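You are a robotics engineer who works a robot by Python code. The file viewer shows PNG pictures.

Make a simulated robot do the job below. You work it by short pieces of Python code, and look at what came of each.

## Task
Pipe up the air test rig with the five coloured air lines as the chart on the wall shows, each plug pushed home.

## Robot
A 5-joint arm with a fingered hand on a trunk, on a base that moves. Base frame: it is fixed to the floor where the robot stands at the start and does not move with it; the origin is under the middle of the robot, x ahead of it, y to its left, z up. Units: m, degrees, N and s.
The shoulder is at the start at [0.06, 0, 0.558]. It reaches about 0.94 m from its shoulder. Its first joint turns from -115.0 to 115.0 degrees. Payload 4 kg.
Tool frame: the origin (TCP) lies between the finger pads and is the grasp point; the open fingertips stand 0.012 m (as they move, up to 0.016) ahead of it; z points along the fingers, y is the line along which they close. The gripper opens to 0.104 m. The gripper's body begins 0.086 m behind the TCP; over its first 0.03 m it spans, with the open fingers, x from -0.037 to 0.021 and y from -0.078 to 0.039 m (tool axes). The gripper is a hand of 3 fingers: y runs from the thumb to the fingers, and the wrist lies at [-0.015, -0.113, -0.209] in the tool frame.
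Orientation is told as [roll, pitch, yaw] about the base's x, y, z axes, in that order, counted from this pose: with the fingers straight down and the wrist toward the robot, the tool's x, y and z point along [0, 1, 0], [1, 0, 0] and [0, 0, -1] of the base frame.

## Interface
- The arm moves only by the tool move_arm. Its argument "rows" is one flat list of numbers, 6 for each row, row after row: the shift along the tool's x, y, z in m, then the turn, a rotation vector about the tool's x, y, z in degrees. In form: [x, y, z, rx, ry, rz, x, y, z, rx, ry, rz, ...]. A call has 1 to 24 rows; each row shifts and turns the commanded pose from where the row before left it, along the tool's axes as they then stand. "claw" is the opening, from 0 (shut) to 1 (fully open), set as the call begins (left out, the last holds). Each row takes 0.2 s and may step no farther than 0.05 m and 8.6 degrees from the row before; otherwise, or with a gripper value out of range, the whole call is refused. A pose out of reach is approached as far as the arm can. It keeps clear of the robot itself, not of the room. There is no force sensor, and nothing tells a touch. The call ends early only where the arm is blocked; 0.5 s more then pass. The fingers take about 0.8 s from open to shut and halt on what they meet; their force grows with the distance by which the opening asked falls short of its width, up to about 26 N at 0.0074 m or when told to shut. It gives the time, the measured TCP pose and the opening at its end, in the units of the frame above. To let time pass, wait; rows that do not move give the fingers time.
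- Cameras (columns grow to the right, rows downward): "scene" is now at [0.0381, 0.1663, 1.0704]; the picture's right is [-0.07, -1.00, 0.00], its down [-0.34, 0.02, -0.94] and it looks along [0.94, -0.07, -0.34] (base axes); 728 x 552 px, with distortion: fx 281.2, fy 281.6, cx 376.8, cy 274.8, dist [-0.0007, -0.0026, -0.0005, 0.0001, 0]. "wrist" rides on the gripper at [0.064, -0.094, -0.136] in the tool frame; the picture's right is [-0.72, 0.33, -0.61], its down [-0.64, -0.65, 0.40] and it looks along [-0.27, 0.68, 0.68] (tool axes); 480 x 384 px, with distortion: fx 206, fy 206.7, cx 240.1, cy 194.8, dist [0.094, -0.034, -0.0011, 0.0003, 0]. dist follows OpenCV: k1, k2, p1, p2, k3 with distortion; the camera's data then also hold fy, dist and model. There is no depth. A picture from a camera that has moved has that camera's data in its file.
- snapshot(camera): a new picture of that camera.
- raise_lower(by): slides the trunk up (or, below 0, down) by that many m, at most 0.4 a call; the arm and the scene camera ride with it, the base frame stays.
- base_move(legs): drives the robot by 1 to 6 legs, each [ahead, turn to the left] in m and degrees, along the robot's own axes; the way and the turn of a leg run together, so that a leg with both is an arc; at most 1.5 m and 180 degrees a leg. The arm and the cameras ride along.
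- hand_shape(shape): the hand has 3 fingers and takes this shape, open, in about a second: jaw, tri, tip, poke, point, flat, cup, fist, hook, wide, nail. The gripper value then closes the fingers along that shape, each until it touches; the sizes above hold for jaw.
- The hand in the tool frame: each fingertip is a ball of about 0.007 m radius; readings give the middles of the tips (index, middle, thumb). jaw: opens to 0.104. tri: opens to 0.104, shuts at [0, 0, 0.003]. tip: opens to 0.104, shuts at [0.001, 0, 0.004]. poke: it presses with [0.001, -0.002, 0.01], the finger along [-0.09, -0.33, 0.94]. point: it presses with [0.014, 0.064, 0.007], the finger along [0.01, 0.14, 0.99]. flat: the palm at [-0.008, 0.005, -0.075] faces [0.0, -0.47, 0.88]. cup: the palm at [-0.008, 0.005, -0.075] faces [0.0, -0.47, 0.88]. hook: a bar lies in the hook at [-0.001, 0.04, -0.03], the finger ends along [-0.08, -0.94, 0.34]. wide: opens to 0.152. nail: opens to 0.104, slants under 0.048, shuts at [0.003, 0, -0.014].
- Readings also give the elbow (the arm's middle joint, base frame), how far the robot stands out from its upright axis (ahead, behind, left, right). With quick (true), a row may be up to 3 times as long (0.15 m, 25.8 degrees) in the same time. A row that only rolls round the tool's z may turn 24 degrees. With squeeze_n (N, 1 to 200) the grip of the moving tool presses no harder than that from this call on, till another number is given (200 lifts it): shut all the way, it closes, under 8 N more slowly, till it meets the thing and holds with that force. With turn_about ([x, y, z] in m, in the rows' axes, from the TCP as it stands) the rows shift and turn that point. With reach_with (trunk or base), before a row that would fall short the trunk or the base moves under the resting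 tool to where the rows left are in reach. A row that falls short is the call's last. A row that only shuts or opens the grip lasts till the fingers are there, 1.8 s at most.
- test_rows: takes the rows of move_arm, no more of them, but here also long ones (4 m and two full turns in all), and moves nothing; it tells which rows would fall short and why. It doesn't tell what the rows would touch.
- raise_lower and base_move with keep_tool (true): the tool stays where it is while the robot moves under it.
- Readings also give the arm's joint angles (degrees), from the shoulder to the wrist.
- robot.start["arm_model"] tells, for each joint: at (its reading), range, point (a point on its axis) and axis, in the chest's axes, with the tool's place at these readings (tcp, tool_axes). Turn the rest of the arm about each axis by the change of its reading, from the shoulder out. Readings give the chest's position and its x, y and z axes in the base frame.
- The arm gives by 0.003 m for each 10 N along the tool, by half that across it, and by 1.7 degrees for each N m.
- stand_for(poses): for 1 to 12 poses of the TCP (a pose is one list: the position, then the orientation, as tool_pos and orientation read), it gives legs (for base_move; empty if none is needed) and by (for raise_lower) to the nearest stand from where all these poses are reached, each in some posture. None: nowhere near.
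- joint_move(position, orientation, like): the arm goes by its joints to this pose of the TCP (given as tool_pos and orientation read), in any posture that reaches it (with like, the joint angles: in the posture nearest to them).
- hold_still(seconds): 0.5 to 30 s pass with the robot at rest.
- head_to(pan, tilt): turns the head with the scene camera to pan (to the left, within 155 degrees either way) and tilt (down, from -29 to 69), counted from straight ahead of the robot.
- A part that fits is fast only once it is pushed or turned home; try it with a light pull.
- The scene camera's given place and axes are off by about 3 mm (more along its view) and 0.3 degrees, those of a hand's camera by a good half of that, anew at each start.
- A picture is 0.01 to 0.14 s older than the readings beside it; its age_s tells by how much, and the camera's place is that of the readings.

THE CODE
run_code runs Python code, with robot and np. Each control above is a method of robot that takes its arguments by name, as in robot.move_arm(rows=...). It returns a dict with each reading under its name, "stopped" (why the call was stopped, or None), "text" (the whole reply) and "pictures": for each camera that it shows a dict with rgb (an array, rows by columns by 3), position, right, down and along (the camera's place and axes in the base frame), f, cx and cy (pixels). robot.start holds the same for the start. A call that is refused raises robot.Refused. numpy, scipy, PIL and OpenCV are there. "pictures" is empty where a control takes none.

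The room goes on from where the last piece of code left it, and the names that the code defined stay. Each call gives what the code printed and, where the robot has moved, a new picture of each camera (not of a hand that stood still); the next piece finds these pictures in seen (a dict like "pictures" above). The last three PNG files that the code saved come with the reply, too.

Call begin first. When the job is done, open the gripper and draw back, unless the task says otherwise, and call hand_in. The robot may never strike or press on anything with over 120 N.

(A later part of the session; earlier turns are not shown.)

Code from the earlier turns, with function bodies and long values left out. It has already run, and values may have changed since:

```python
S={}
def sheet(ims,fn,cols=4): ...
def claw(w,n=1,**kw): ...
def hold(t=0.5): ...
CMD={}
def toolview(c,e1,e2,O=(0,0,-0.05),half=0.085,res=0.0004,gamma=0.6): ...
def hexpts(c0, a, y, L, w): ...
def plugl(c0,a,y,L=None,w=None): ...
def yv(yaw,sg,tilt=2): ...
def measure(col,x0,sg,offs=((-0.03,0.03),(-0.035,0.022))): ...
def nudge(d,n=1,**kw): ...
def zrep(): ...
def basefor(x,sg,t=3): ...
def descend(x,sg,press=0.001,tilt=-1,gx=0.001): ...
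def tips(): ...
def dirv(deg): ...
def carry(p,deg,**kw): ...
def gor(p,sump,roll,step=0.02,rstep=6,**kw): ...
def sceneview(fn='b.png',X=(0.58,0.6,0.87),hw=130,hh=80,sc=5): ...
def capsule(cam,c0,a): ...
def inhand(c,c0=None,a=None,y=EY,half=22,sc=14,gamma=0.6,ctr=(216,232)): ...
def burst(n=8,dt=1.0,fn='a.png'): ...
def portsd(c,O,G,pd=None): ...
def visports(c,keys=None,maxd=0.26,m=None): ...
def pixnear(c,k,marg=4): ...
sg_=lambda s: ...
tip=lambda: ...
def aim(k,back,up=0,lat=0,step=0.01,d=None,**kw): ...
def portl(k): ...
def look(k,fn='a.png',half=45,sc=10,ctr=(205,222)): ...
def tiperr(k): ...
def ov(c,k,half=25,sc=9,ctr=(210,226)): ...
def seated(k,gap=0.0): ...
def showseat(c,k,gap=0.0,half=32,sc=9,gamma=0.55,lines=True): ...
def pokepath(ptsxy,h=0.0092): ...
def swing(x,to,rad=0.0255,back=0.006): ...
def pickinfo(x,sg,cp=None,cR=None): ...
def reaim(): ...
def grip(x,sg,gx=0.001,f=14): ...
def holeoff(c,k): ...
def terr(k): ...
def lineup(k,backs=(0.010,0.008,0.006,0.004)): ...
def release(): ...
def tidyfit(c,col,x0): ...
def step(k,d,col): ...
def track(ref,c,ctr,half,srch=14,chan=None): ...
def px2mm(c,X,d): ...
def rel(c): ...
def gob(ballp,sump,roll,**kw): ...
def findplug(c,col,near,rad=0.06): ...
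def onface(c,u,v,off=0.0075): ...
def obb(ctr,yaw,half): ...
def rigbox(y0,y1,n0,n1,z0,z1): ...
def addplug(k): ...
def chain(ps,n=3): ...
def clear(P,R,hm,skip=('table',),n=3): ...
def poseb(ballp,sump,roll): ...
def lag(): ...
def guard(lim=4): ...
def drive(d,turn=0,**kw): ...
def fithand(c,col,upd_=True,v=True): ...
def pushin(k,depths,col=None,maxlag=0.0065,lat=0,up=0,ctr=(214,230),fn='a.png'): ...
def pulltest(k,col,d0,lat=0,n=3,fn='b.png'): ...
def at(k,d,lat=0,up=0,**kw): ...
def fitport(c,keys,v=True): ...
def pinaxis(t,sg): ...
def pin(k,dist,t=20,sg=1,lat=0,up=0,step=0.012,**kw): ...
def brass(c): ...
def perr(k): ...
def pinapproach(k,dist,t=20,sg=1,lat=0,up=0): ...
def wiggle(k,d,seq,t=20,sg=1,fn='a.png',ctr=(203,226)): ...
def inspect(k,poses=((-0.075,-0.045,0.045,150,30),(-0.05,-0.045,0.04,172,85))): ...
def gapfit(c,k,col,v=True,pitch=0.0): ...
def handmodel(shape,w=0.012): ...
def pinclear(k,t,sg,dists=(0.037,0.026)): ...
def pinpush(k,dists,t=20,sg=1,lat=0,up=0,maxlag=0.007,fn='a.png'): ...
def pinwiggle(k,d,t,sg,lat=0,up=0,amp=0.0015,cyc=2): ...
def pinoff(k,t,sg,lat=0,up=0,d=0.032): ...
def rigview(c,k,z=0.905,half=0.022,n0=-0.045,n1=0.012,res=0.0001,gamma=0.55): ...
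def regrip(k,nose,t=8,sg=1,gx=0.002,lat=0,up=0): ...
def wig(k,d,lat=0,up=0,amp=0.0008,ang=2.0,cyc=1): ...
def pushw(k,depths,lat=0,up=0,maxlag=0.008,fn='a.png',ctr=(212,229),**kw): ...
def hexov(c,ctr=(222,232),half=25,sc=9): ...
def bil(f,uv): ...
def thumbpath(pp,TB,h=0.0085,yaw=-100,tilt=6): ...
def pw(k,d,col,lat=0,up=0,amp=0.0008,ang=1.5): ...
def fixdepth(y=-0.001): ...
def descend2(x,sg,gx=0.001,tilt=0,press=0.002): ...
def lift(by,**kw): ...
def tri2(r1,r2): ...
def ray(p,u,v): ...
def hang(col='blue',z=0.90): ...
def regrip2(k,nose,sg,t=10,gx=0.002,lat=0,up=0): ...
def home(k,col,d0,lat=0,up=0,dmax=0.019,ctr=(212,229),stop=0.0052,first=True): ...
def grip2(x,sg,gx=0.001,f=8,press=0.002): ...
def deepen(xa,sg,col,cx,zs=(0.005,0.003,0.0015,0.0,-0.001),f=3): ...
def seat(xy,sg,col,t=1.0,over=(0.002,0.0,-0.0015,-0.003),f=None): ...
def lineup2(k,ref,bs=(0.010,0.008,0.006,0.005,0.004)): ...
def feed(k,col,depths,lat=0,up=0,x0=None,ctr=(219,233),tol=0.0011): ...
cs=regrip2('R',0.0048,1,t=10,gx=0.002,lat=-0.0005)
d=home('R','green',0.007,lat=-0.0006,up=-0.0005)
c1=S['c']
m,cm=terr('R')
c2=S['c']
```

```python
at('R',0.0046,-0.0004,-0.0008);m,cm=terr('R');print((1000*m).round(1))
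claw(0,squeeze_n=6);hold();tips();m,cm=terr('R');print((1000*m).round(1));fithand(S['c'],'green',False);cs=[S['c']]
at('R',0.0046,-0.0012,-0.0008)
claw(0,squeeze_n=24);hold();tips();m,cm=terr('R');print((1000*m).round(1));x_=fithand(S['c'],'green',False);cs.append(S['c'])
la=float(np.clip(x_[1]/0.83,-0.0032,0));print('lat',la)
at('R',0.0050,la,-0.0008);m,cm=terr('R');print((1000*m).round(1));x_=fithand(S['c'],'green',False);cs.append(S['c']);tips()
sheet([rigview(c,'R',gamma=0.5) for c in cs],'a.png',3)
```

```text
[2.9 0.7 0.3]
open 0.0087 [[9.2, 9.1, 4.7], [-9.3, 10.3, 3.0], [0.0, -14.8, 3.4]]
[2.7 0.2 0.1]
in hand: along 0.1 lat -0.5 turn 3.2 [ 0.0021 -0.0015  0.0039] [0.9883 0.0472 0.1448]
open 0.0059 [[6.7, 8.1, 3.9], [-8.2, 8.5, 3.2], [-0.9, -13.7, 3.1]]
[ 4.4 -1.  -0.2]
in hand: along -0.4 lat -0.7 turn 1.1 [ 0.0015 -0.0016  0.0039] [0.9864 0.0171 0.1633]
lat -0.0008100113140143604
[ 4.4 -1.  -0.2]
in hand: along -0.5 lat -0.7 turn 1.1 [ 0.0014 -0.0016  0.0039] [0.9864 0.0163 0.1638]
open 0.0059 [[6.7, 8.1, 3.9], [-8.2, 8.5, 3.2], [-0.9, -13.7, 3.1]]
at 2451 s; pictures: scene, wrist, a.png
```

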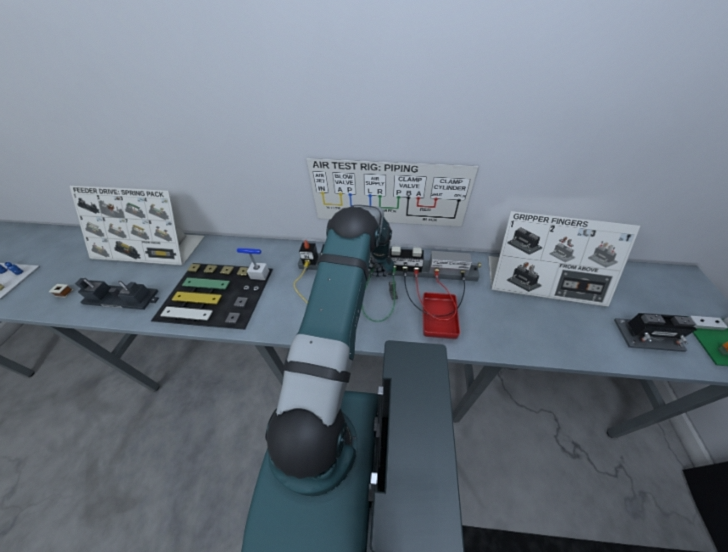

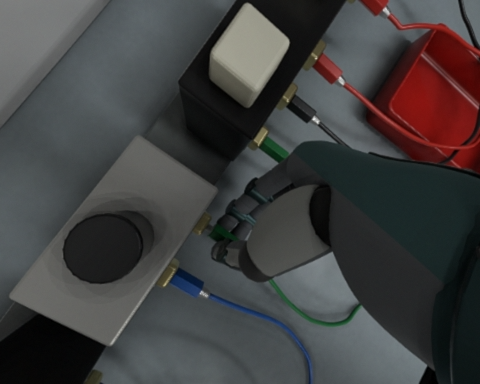

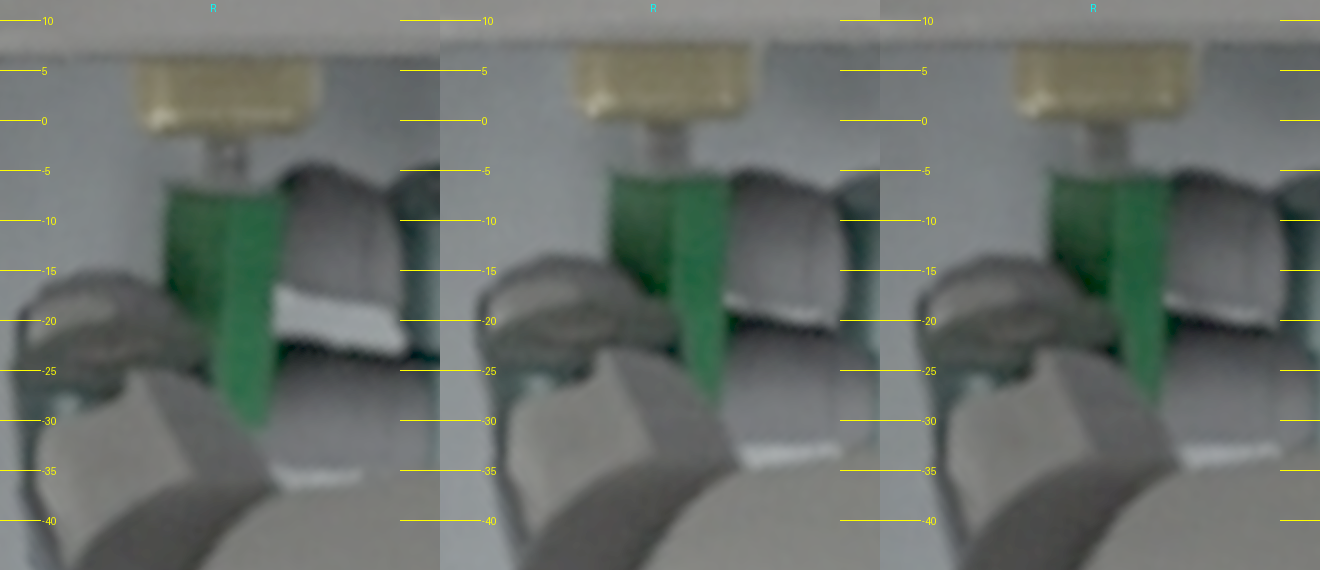

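```python
d=home('R','green',0.007,lat=-0.0013,up=-0.0007,first=False);print(d)
sheet([rigview(S['c'],'R',gamma=0.5),rigview(S['c'],'L',gamma=0.5)],'b.png',2)
```

```text
want 7.0 got [ 1.3 -1.8 -1.9] lag 5.7 slip 2.4 lat -0.4 turn -2.0 => nose 3.8 open 0.0033 [[6.6, 8.9, 5.2], [-6.2, 9.1, 3.8], [1.2, -12.8, 2.9]]
0.007
at 2454 s; pictures: scene, wrist, a.png, b.png
```

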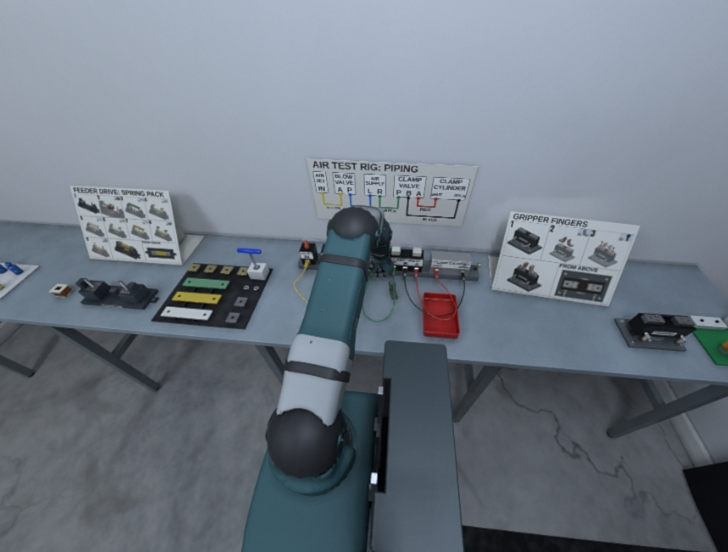

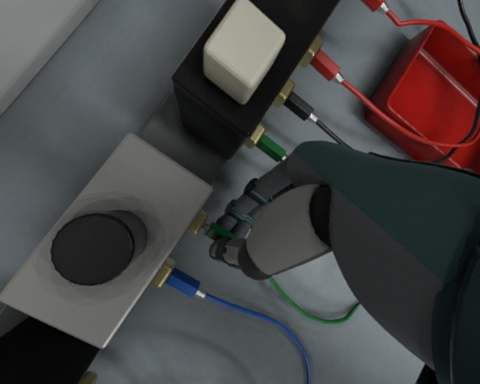

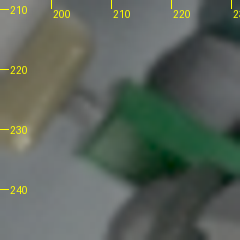

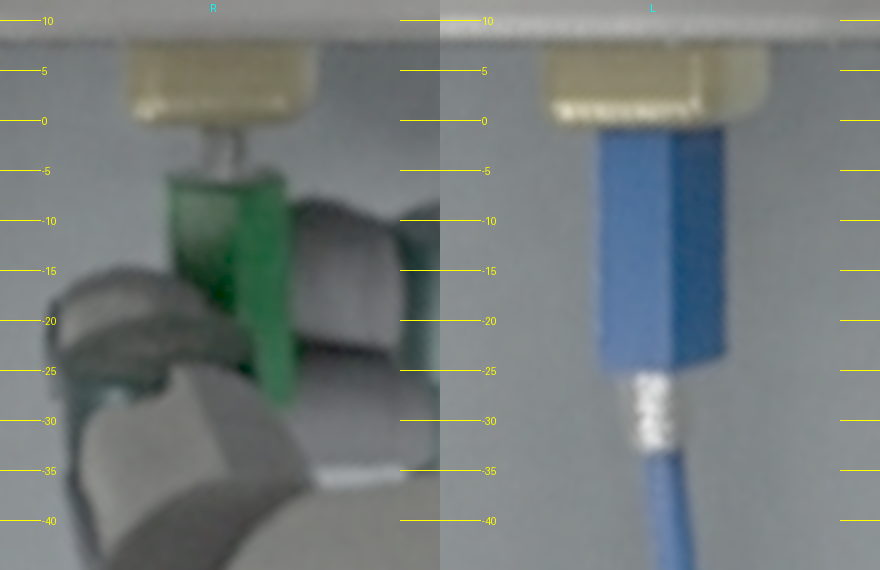

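```python
cs=[]
c,m,x_=pw('R',0.007,'green',lat=-0.0002,up=0.0005,amp=0.0006,ang=1.5);cs.append(c)
sheet([rigview(c,'R',gamma=0.5) for c in cs]+[hexov(cs[-1],half=25,sc=10,ctr=(218,232))],'a.png',3)
print(S['q'],S['r']['stopped'],1000*(S['p']-CMD['p']))
```

```text
want 7.0 got [ 0.2 -1.5 -2.8] lag 6.8 slip 3.3 lat -0.5 turn -2.6 => nose 3.5 open 0.0026 [[12.3, 8.2, 4.9], [-6.7, 7.5, 4.4], [1.9, -13.1, 3.0]]
[96.4 61.4  0.  74.2  0.  36.7 90.5] None [-6.0466 -2.4408 -3.5156]
at 2458 s; pictures: scene, wrist, a.png
```

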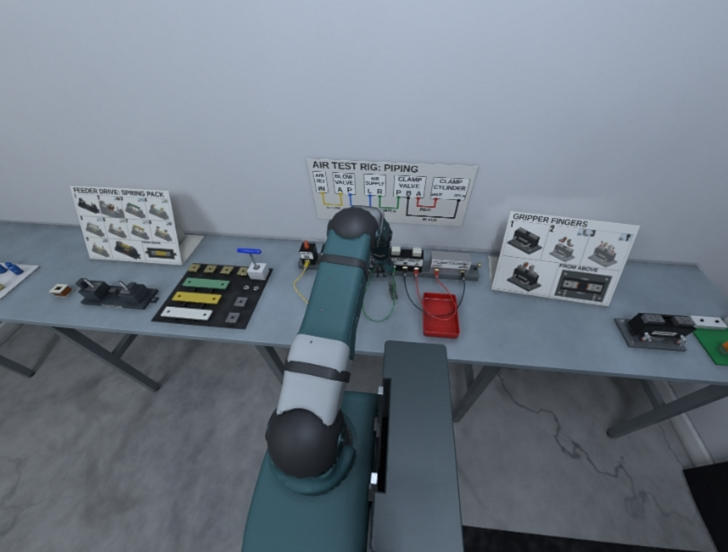

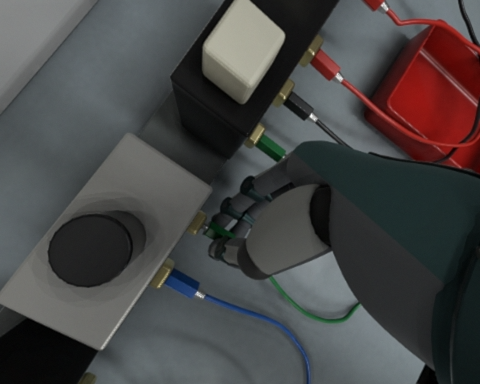

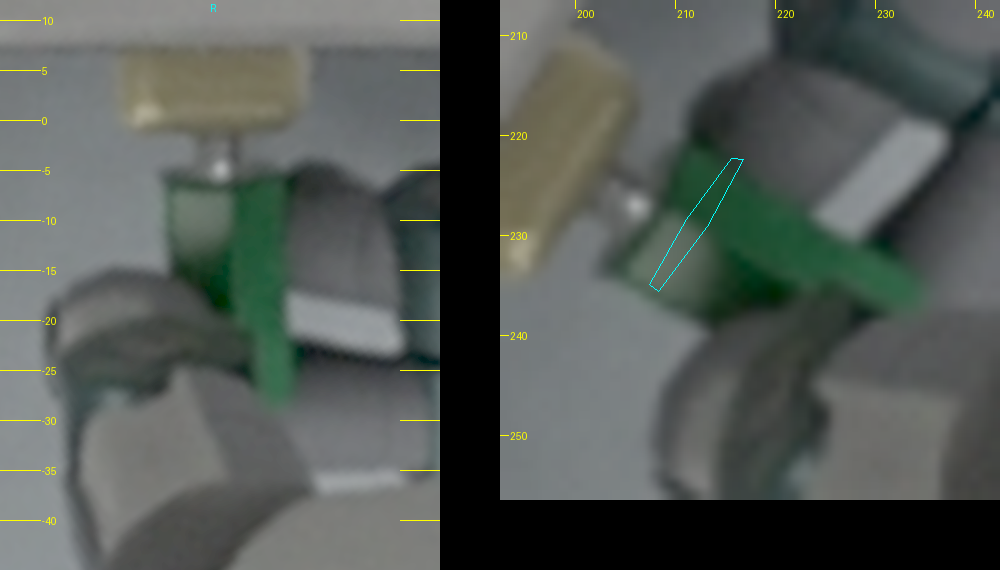

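```python
cs=[];la,up_=-0.0015,-0.0025
for i in range(3):
    at('R',0.0065,la,up_);m,cm=terr('R');c=S['c'];cs.append(c);x_=fithand(c,'green',False,False)
    print('cmd',round(1000*la,1),round(1000*up_,1),'got',(1000*m).round(1),'inhand',(1000*x_[:2]).round(1),round(np.degrees(x_[2]),1),end=' ');tips()
    if S['r']['opening']<0.001 or m[0]>0.004: break
    la=float(np.clip(m[1],-0.004,0.002));up_=float(np.clip(m[2],-0.005,0.002))
sheet([rigview(c,'R',gamma=0.5) for c in cs],'a.png',3)
```

```text
cmd -1.5 -2.5 got [ 0.4 -2.8 -4.4] inhand [ 3.  -1.3] -1.8 open 0.0022 [[14.2, 5.3, 4.3], [-7.3, 7.0, 3.0], [2.3, -13.5, 2.6]]
cmd -2.8 -4.4 got [ 3.  -2.1 -4.4] inhand [ 1.2 -1.7] -1.3 open 0.0016 [[11.7, 6.0, 5.2], [-12.0, 6.0, 3.7], [0.5, -14.0, 2.6]]
cmd -2.1 -4.4 got [ 3.  -2.2 -4.3] inhand [ 1.  -1.8] -1.0 open 0.0016 [[11.7, 6.0, 5.2], [-12.0, 6.0, 3.7], [0.5, -14.0, 2.6]]
at 2462 s; pictures: scene, wrist, a.png
```

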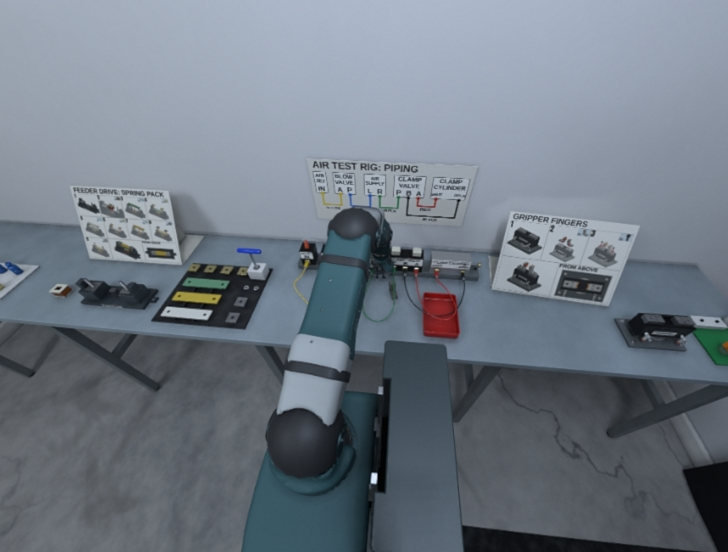

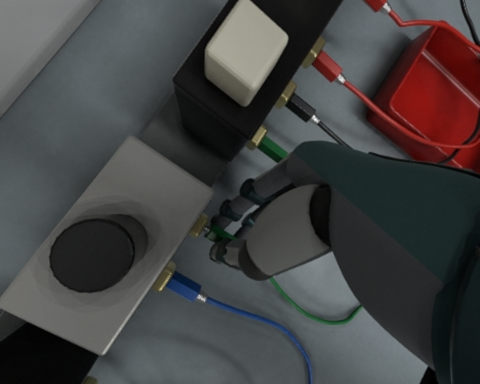

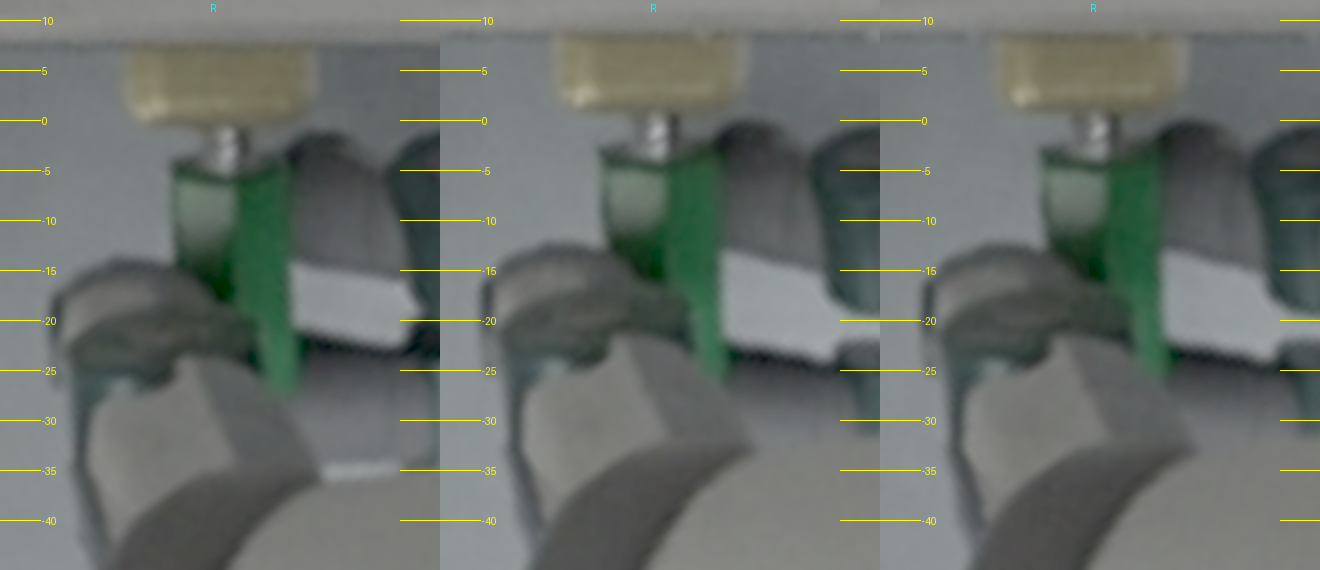

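```python
cs=[]
at('R',0.0042,-0.002,-0.004);claw(0,squeeze_n=12);hold()
for la,up_ in ((-0.0018,-0.002),(-0.0015,0.0),):
    at('R',0.0046,la,up_);m,cm=terr('R');c=S['c'];cs.append(c);x_=fithand(c,'green',False,False)
    print('cmd',round(1000*la,1),round(1000*up_,1),'got',(1000*m).round(1),'inhand',(1000*x_[:2]).round(1),round(np.degrees(x_[2]),1),end=' ');tips()
sheet([rigview(c,'R',gamma=0.5) for c in cs]+[hexov(cs[-1],half=25,sc=10,ctr=(218,232))],'a.png',3)
```

```text
cmd -1.8 -2.0 got [ 2.1 -2.  -2.2] inhand [ 1.9 -1.9] -0.8 open 0.0 [[9.1, 6.6, 5.6], [-9.7, 6.8, 3.4], [-0.4, -14.8, 4.2]]
cmd -1.5 0.0 got [ 2.1 -1.8 -1.7] inhand [ 2.4 -1.6] 0.2 open 0.0 [[8.7, 7.8, 6.2], [-9.7, 6.8, 3.4], [0.7, -14.0, 3.7]]
at 2467 s; pictures: scene, wrist, a.png
```

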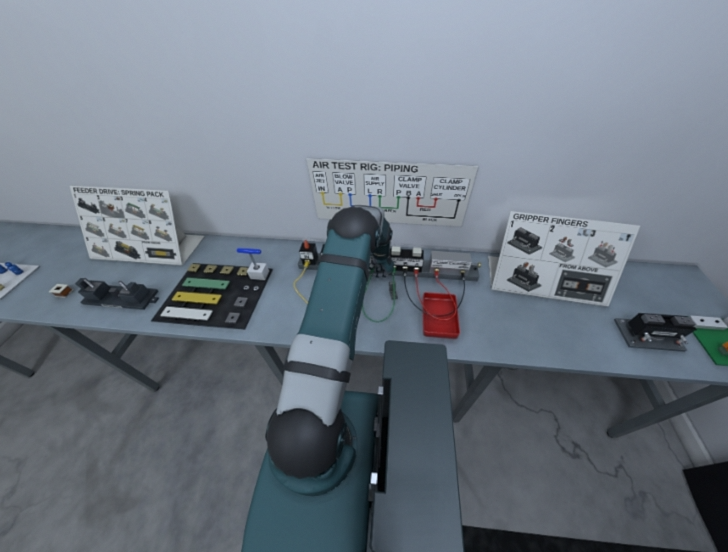

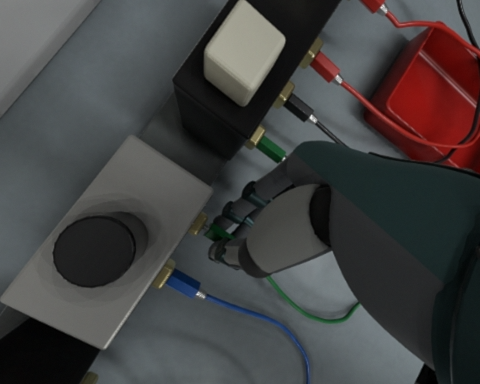

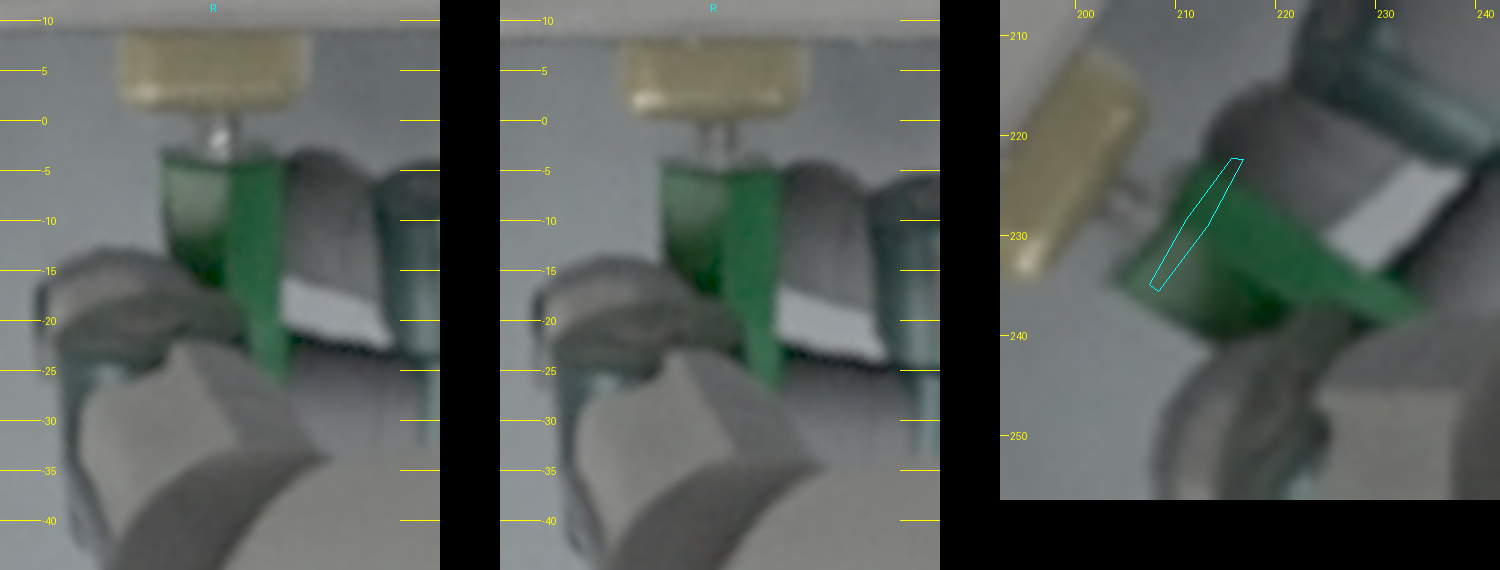

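```python
at('R',0.003,-0.0016,-0.001)
claw(0.022);hold();m,cm=terr('R');print((1000*m).round(1));c1=S['c'];tips()
at('R',0.005,-0.0005,0.0005);m,cm=terr('R');print((1000*m).round(1));c2=S['c']
sheet([rigview(c1,'R',gamma=0.5),rigview(c2,'R',gamma=0.5),hexov(c2,half=25,sc=10,ctr=(218,232))],'a.png',3)
```

```text
[ 1.6 -1.2 -0.1]
open 0.023 [[9.2, 18.0, 3.6], [-9.5, 18.3, 4.5], [-0.3, -18.9, 2.9]]
[ 4.  -0.5  0.1]
at 2471 s; pictures: scene, wrist, a.png
```

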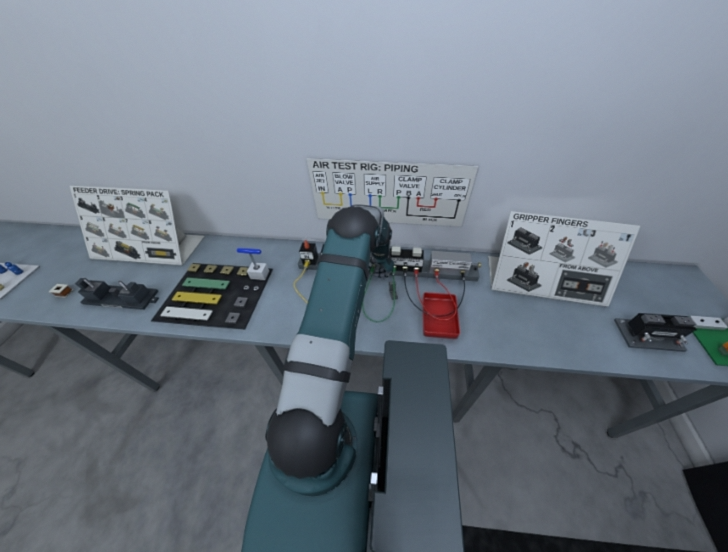

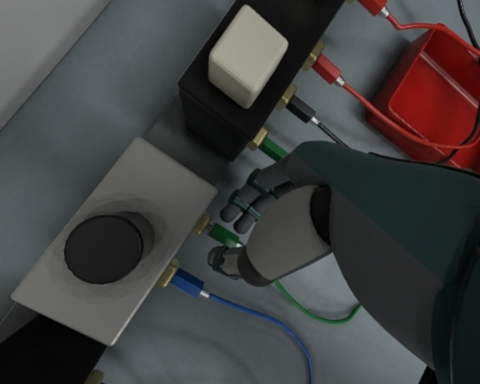

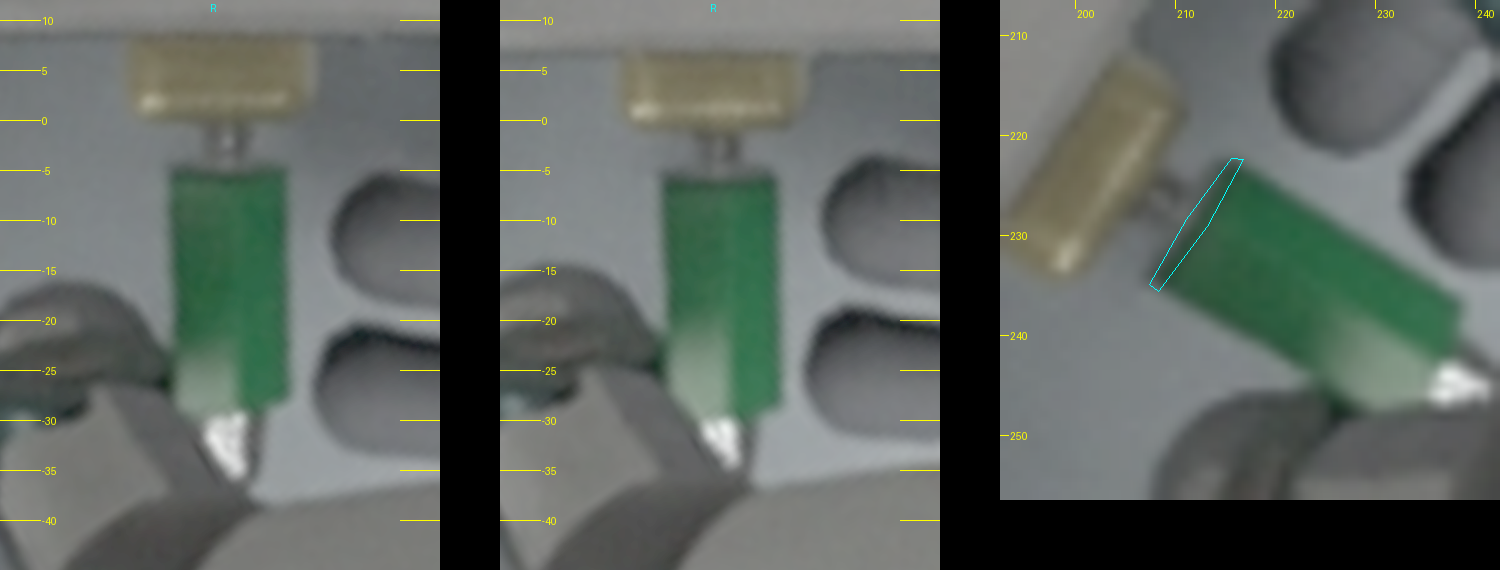

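```python
def st(tag=''):
    m,cm=terr('R');c=S['c'];x_=fithand(c,'green',False,False)
    print(tag,'got',(1000*m).round(1),'inhand',(1000*x_[:2]).round(1),round(np.degrees(x_[2]),1),end=' ');tips();return c,m,x_
cs=[]
at('R',0.0058,-0.0008,0.0);c,m,x_=st('open')
claw(0,squeeze_n=6);hold();c,m,x_=st('6N');cs.append(c)
claw(0,squeeze_n=16);hold();c,m,x_=st('16N');cs.append(c)
at('R',0.0066,-0.0008,0.0013);c,m,x_=st('up');cs.append(c)
sheet([rigview(c,'R',gamma=0.5) for c in cs],'a.png',3)
```

```text
open got [ 5.6 -0.9 -0.2] inhand [-1.8  0. ] -1.2 open 0.023 [[9.2, 18.0, 3.6], [-9.5, 18.3, 4.5], [-0.3, -18.9, 2.9]]
6N got [ 5.6 -0.6 -0. ] inhand [-1.9  0. ] -0.7 open 0.0088 [[8.6, 11.2, 4.0], [-8.4, 11.5, 4.4], [0.0, -14.1, 2.9]]
16N got [ 5.7 -0.7  0.1] inhand [-1.8  0.3] -1.1 open 0.0077 [[8.4, 9.4, 4.0], [-7.5, 10.0, 4.2], [0.3, -13.1, 3.0]]
up got [ 5.5 -0.5  1.6] inhand [-1.6  0.4] -0.2 open 0.0077 [[8.4, 9.4, 4.0], [-7.5, 10.0, 4.2], [0.0, -12.1, 3.0]]
at 2477 s; pictures: scene, wrist, a.png
```

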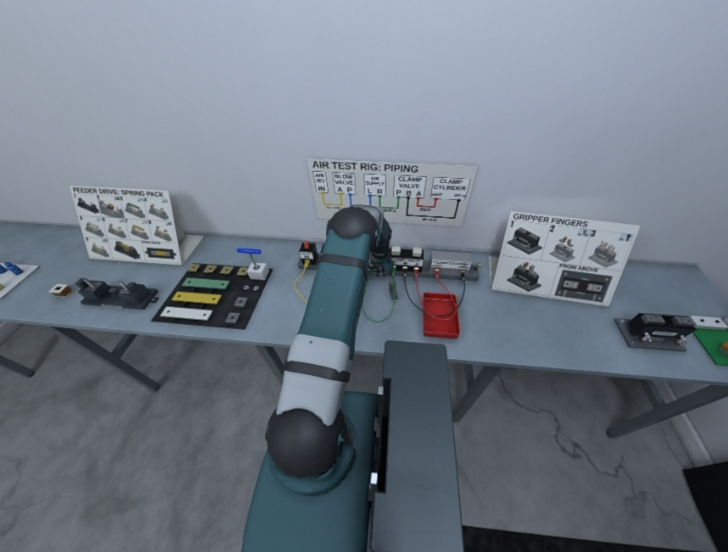

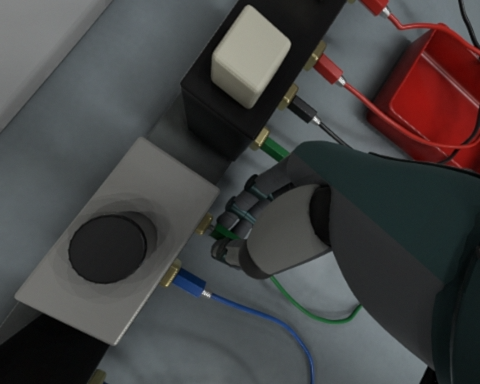

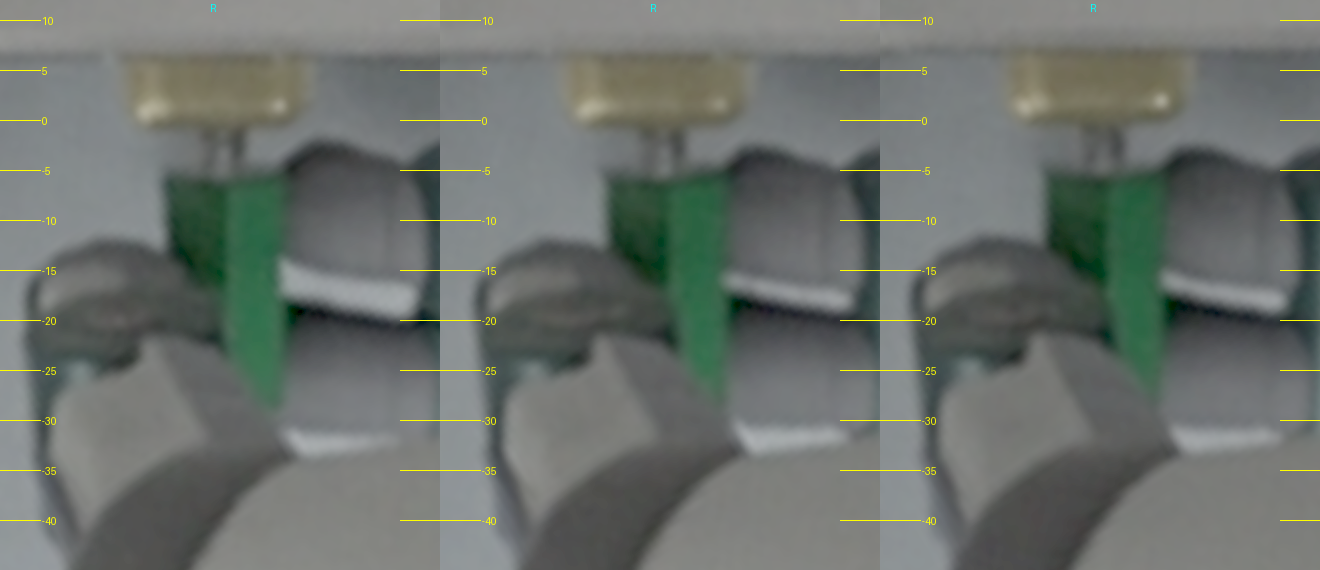

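```python
claw(0,squeeze_n=22);hold();cs=[];la,up_=-0.0008,0.0012
for d in (0.008,0.0095,0.011,0.0125,0.014):
    c,m,x_=pw('R',d,'green',lat=la,up=up_,amp=0.0005,ang=1.5);cs.append(c)
    if d-m[0]>0.0052 or abs(m[1]-la)>0.0016 or abs(m[2]-up_)>0.0016 or S['r']['opening']<0.004: break
sheet([rigview(c,'R',gamma=0.5) for c in cs[-4:]],'a.png',4)
```

```text
want 8.0 got [ 6.1 -0.7  0.8] lag 1.9 slip -2.8 lat 0.1 turn -0.6 => nose 3.3 open 0.0069 [[8.4, 9.8, 2.3], [-9.5, 10.4, 4.3], [-1.9, -11.8, 3.1]]
want 9.5 got [ 7.3 -0.4 -0.2] lag 2.2 slip -3.3 lat -0.0 turn -1.0 => nose 4.0 open 0.0068 [[8.4, 9.8, 2.3], [-9.5, 10.4, 4.3], [-1.9, -11.8, 3.1]]
want 11.0 got [ 8.  -1.4  0.7] lag 3.0 slip -3.5 lat -0.0 turn -1.4 => nose 4.5 open 0.0065 [[8.2, 10.1, 4.3], [-9.5, 10.4, 4.3], [-1.9, -11.8, 3.1]]
want 12.5 got [ 8.2 -0.9  1.1] lag 4.3 slip -3.9 lat -0.0 turn -1.9 => nose 4.3 open 0.0072 [[6.4, 8.6, 3.6], [-9.5, 10.4, 4.3], [-1.9, -11.8, 3.1]]
want 14.0 got [10.1 -1.1  0.5] lag 3.9 slip -4.2 lat -0.2 turn -1.5 => nose 5.9 open 0.0079 [[7.0, 9.3, 3.2], [-9.5, 10.4, 4.3], [-1.4, -13.5, 3.4]]
at 2495 s; pictures: scene, wrist, a.png
```

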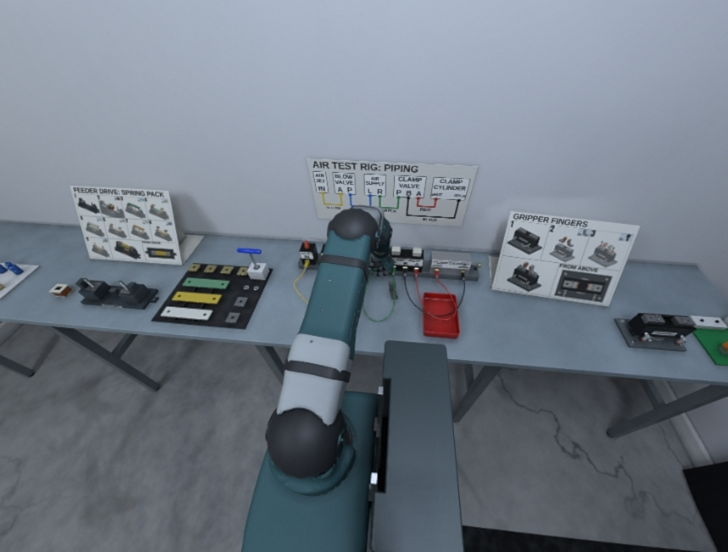

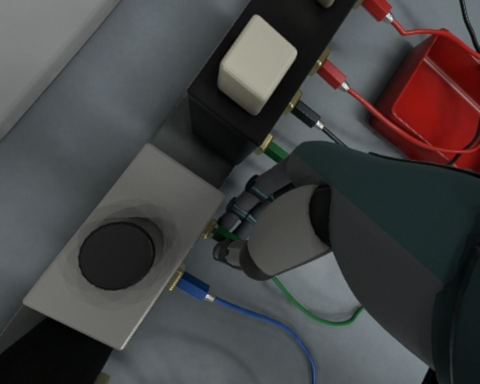

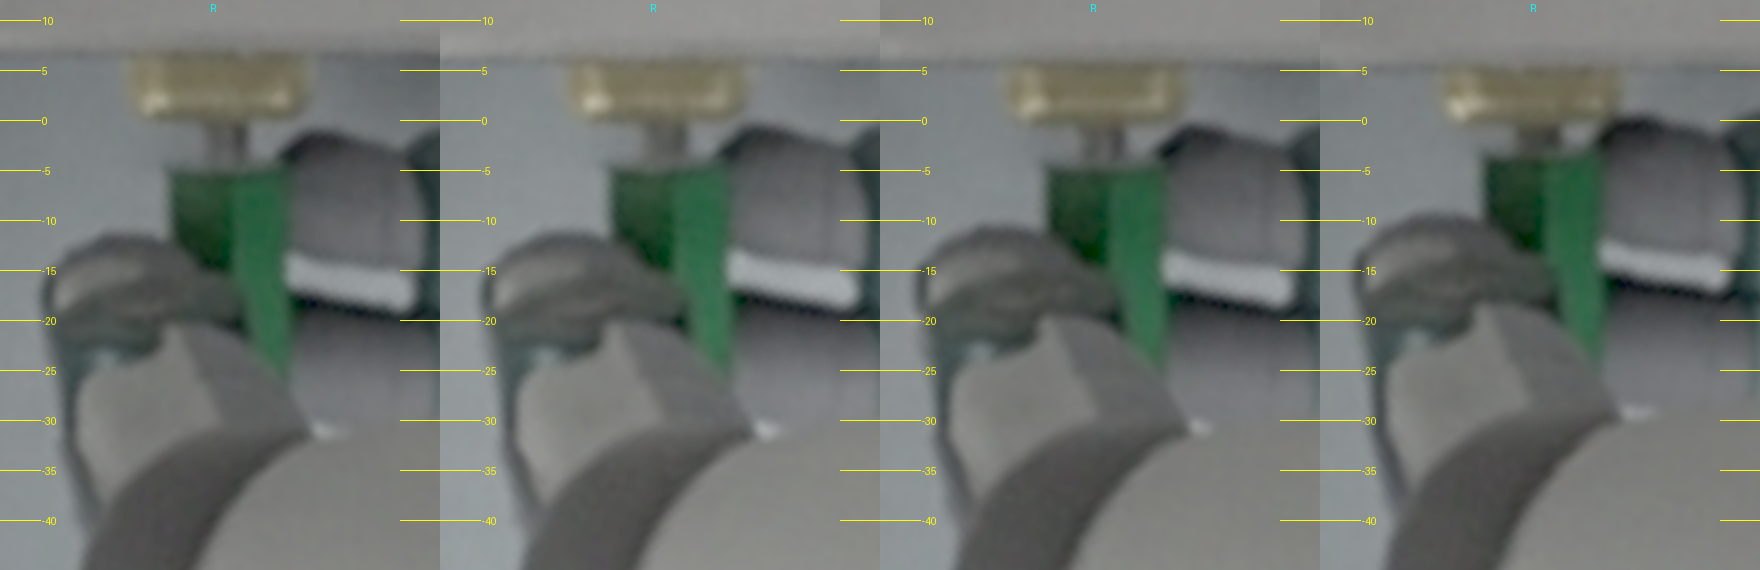

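```python
at('R',0.0105,-0.0009,0.0008);claw(0.022);hold();cs=[]
at('R',0.0062,-0.0008,0.0006);c,m,x_=st('open');cs.append(c)
claw(0,squeeze_n=6);hold();c,m,x_=st('6N')
claw(0,squeeze_n=22);hold();c,m,x_=st('22N');cs.append(c)
sheet([rigview(c,'R',gamma=0.5) for c in cs[-4:]],'a.png',4)
```

```text
open got [ 5.8 -0.3  0.5] inhand [0.7 0.8] 0.2 open 0.0217 [[8.9, 18.0, 4.6], [-9.4, 17.5, 3.6], [-1.5, -19.3, 3.7]]
6N got [ 5.7 -0.8  0.9] inhand [1.1 0.7] -0.5 open 0.0104 [[8.6, 10.8, 4.3], [-8.8, 11.3, 3.7], [1.7, -13.4, 2.9]]
22N got [ 4.8 -0.4  1.5] inhand [1.2 1. ] -2.6 open 0.0073 [[9.0, 11.7, 3.6], [-9.3, 10.8, 4.0], [0.3, -10.3, 2.1]]
at 2503 s; pictures: scene, wrist, a.png
```

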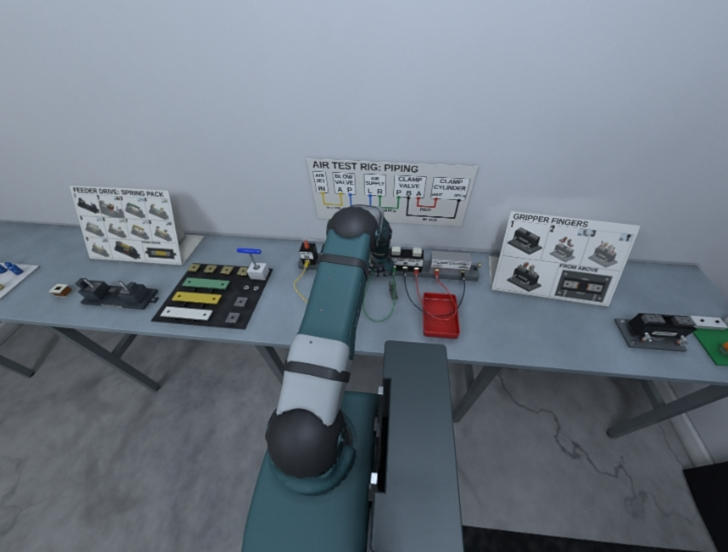

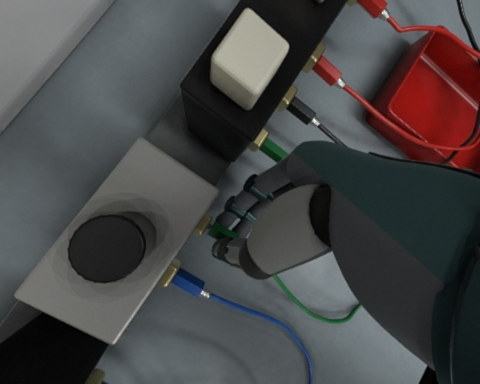

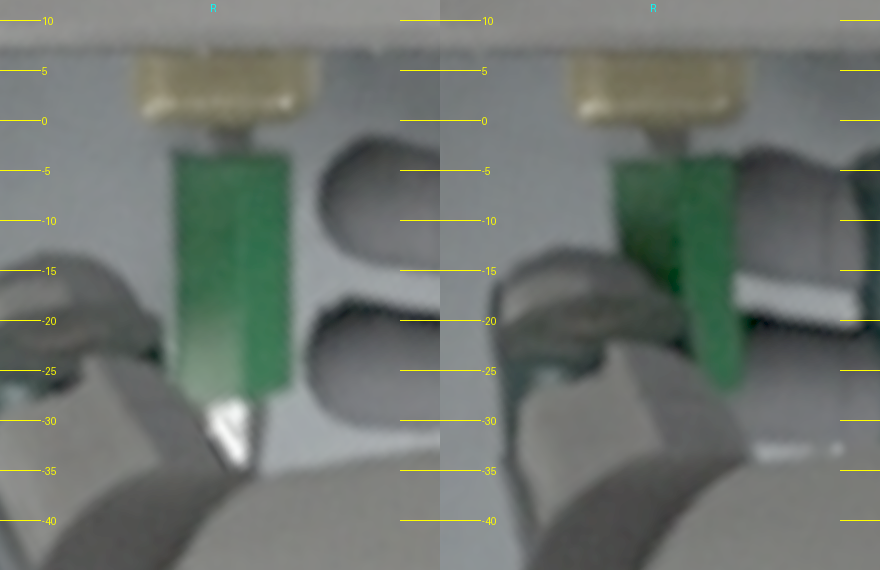

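```python
cs=[];la,up_=0.0006,0.0009
for d in (0.0075,0.0095,0.011,0.0125,0.014):
    c,m,x_=pw('R',d,'green',lat=la,up=up_,amp=0.0005,ang=1.5);cs.append(c)
    if d-m[0]>0.0052 or abs(m[1]-la)>0.0018 or abs(m[2]-up_)>0.0018 or S['r']['opening']<0.004: break
sheet([rigview(c,'R',gamma=0.5) for c in cs[-4:]],'a.png',4)
```

```text
want 7.5 got [6.3 0.9 3.1] lag 1.2 slip 1.1 lat 1.4 turn -0.4 => nose 7.4 open 0.0073 [[8.4, 10.8, 4.6], [-9.3, 10.8, 4.0], [0.3, -10.3, 2.1]]
at 2506 s; pictures: scene, wrist, a.png
```

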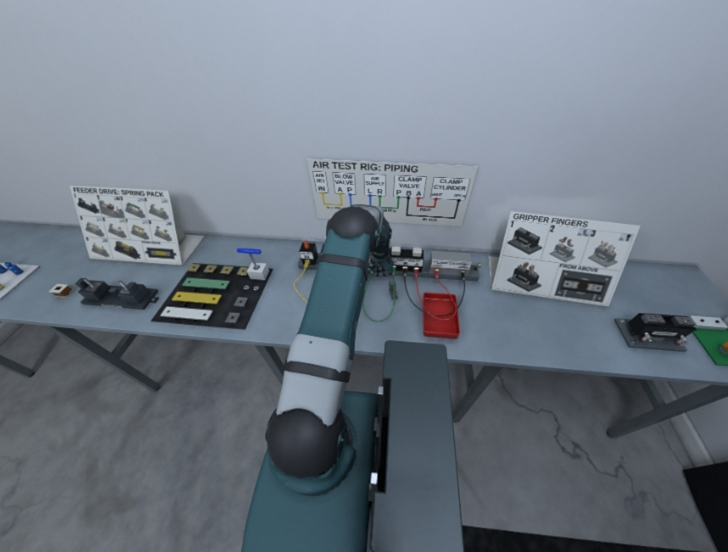

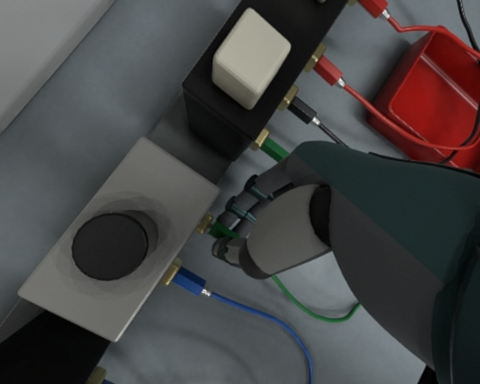

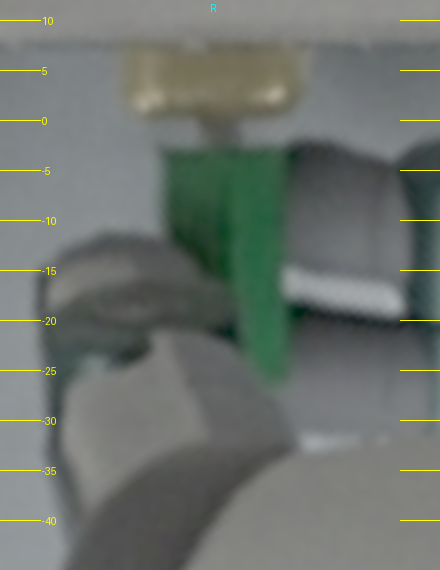

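```python
claw(0.022);hold();cs=[]
at('R',0.0066,-0.0008,-0.0005);c,m,x_=st('open');cs.append(c)
claw(0,squeeze_n=6);hold();c,m,x_=st('6N');cs.append(c)
claw(0,squeeze_n=20);hold();c,m,x_=st('20N');cs.append(c)
sheet([rigview(c,'R',gamma=0.5) for c in cs[-4:]],'a.png',4)
```

```text
open got [ 4.7 -0.6  0.2] inhand [ 1.  -0.3] -0.3 open 0.0227 [[8.2, 18.0, 3.9], [-8.9, 17.7, 4.2], [0.0, -19.3, 3.6]]
6N got [ 4.4 -1.1  0.1] inhand [ 1.3 -0.4] -0.9 open 0.0049 [[9.5, 9.2, 5.7], [-8.9, 10.2, 3.4], [-0.1, -14.0, 2.9]]
20N got [ 4.4 -1.7  0.4] inhand [ 0.8 -0.2] -1.5 open 0.0044 [[7.9, 8.9, 4.8], [-8.1, 9.9, 4.1], [0.1, -12.6, 3.1]]
at 2513 s; pictures: scene, wrist, a.png
```

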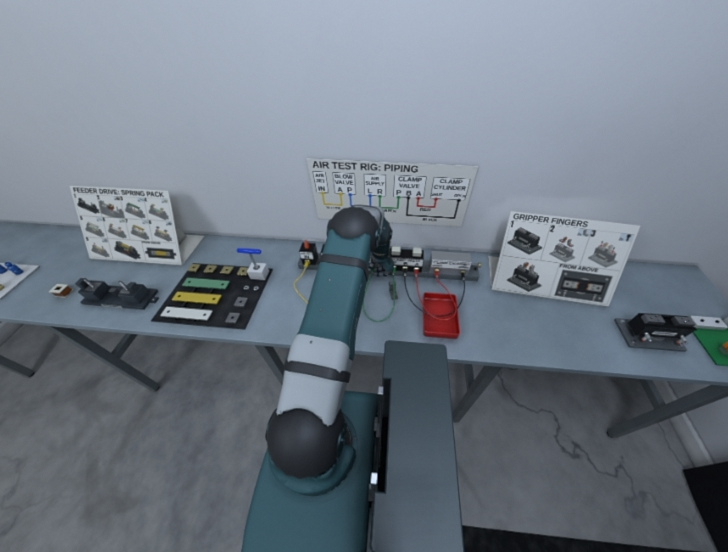

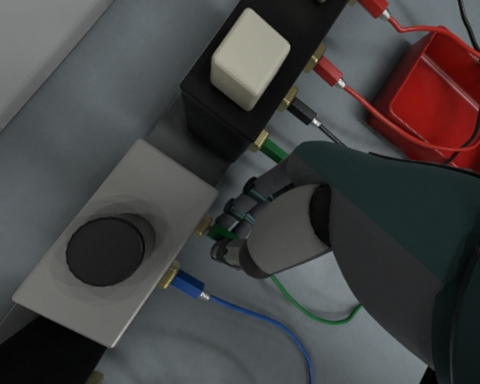

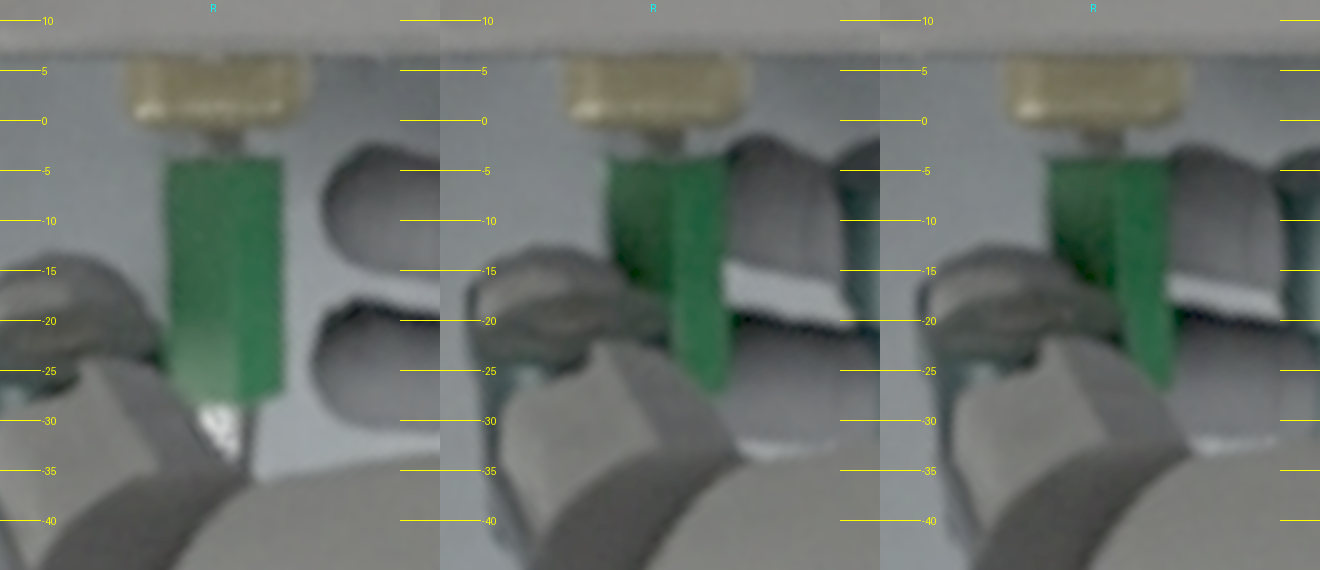

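```python
cs=[];la,up_=-0.0006,0.0
for d in (0.008,0.0095,0.011,0.0125,0.014):
    c,m,x_=pw('R',d,'green',lat=la,up=up_,amp=0.0005,ang=1.5);cs.append(c)
    if d-m[0]>0.0056 or abs(m[1]-la)>0.002 or abs(m[2]-up_)>0.002 or S['r']['opening']<0.002: break
sheet([rigview(c,'R',gamma=0.5) for c in cs[-4:]],'a.png',4)
```

```text
want 8.0 got [ 4.6 -1.7  0.8] lag 3.4 slip 1.0 lat -0.3 turn -1.2 => nose 5.6 open 0.0039 [[7.9, 8.9, 4.8], [-8.1, 9.0, 4.6], [0.3, -12.6, 2.9]]
want 9.5 got [ 5.8 -1.3  0.4] lag 3.7 slip 0.2 lat -0.3 turn -1.8 => nose 6.0 open 0.0038 [[7.9, 8.9, 4.8], [-8.0, 8.4, 4.0], [-0.4, -12.9, 2.5]]
want 11.0 got [ 6.2 -1.6  0.7] lag 4.8 slip 0.9 lat -0.1 turn -1.6 => nose 7.1 open 0.0036 [[9.8, 8.1, 5.3], [-7.9, 9.7, 4.3], [1.4, -12.6, 2.8]]
want 12.5 got [ 7.5 -1.5  0.6] lag 5.0 slip 2.2 lat -0.3 turn -2.6 => nose 9.7 open 0.0033 [[9.8, 8.1, 5.3], [-7.9, 9.7, 4.3], [0.7, -12.6, 3.3]]
want 14.0 got [ 9.3 -0.9  1.6] lag 4.7 slip -0.1 lat -0.5 turn -0.6 => nose 9.2 open 0.0038 [[7.0, 9.0, 5.1], [-8.5, 9.3, 4.5], [-0.2, -13.3, 3.0]]
at 2532 s; pictures: scene, wrist, a.png
```

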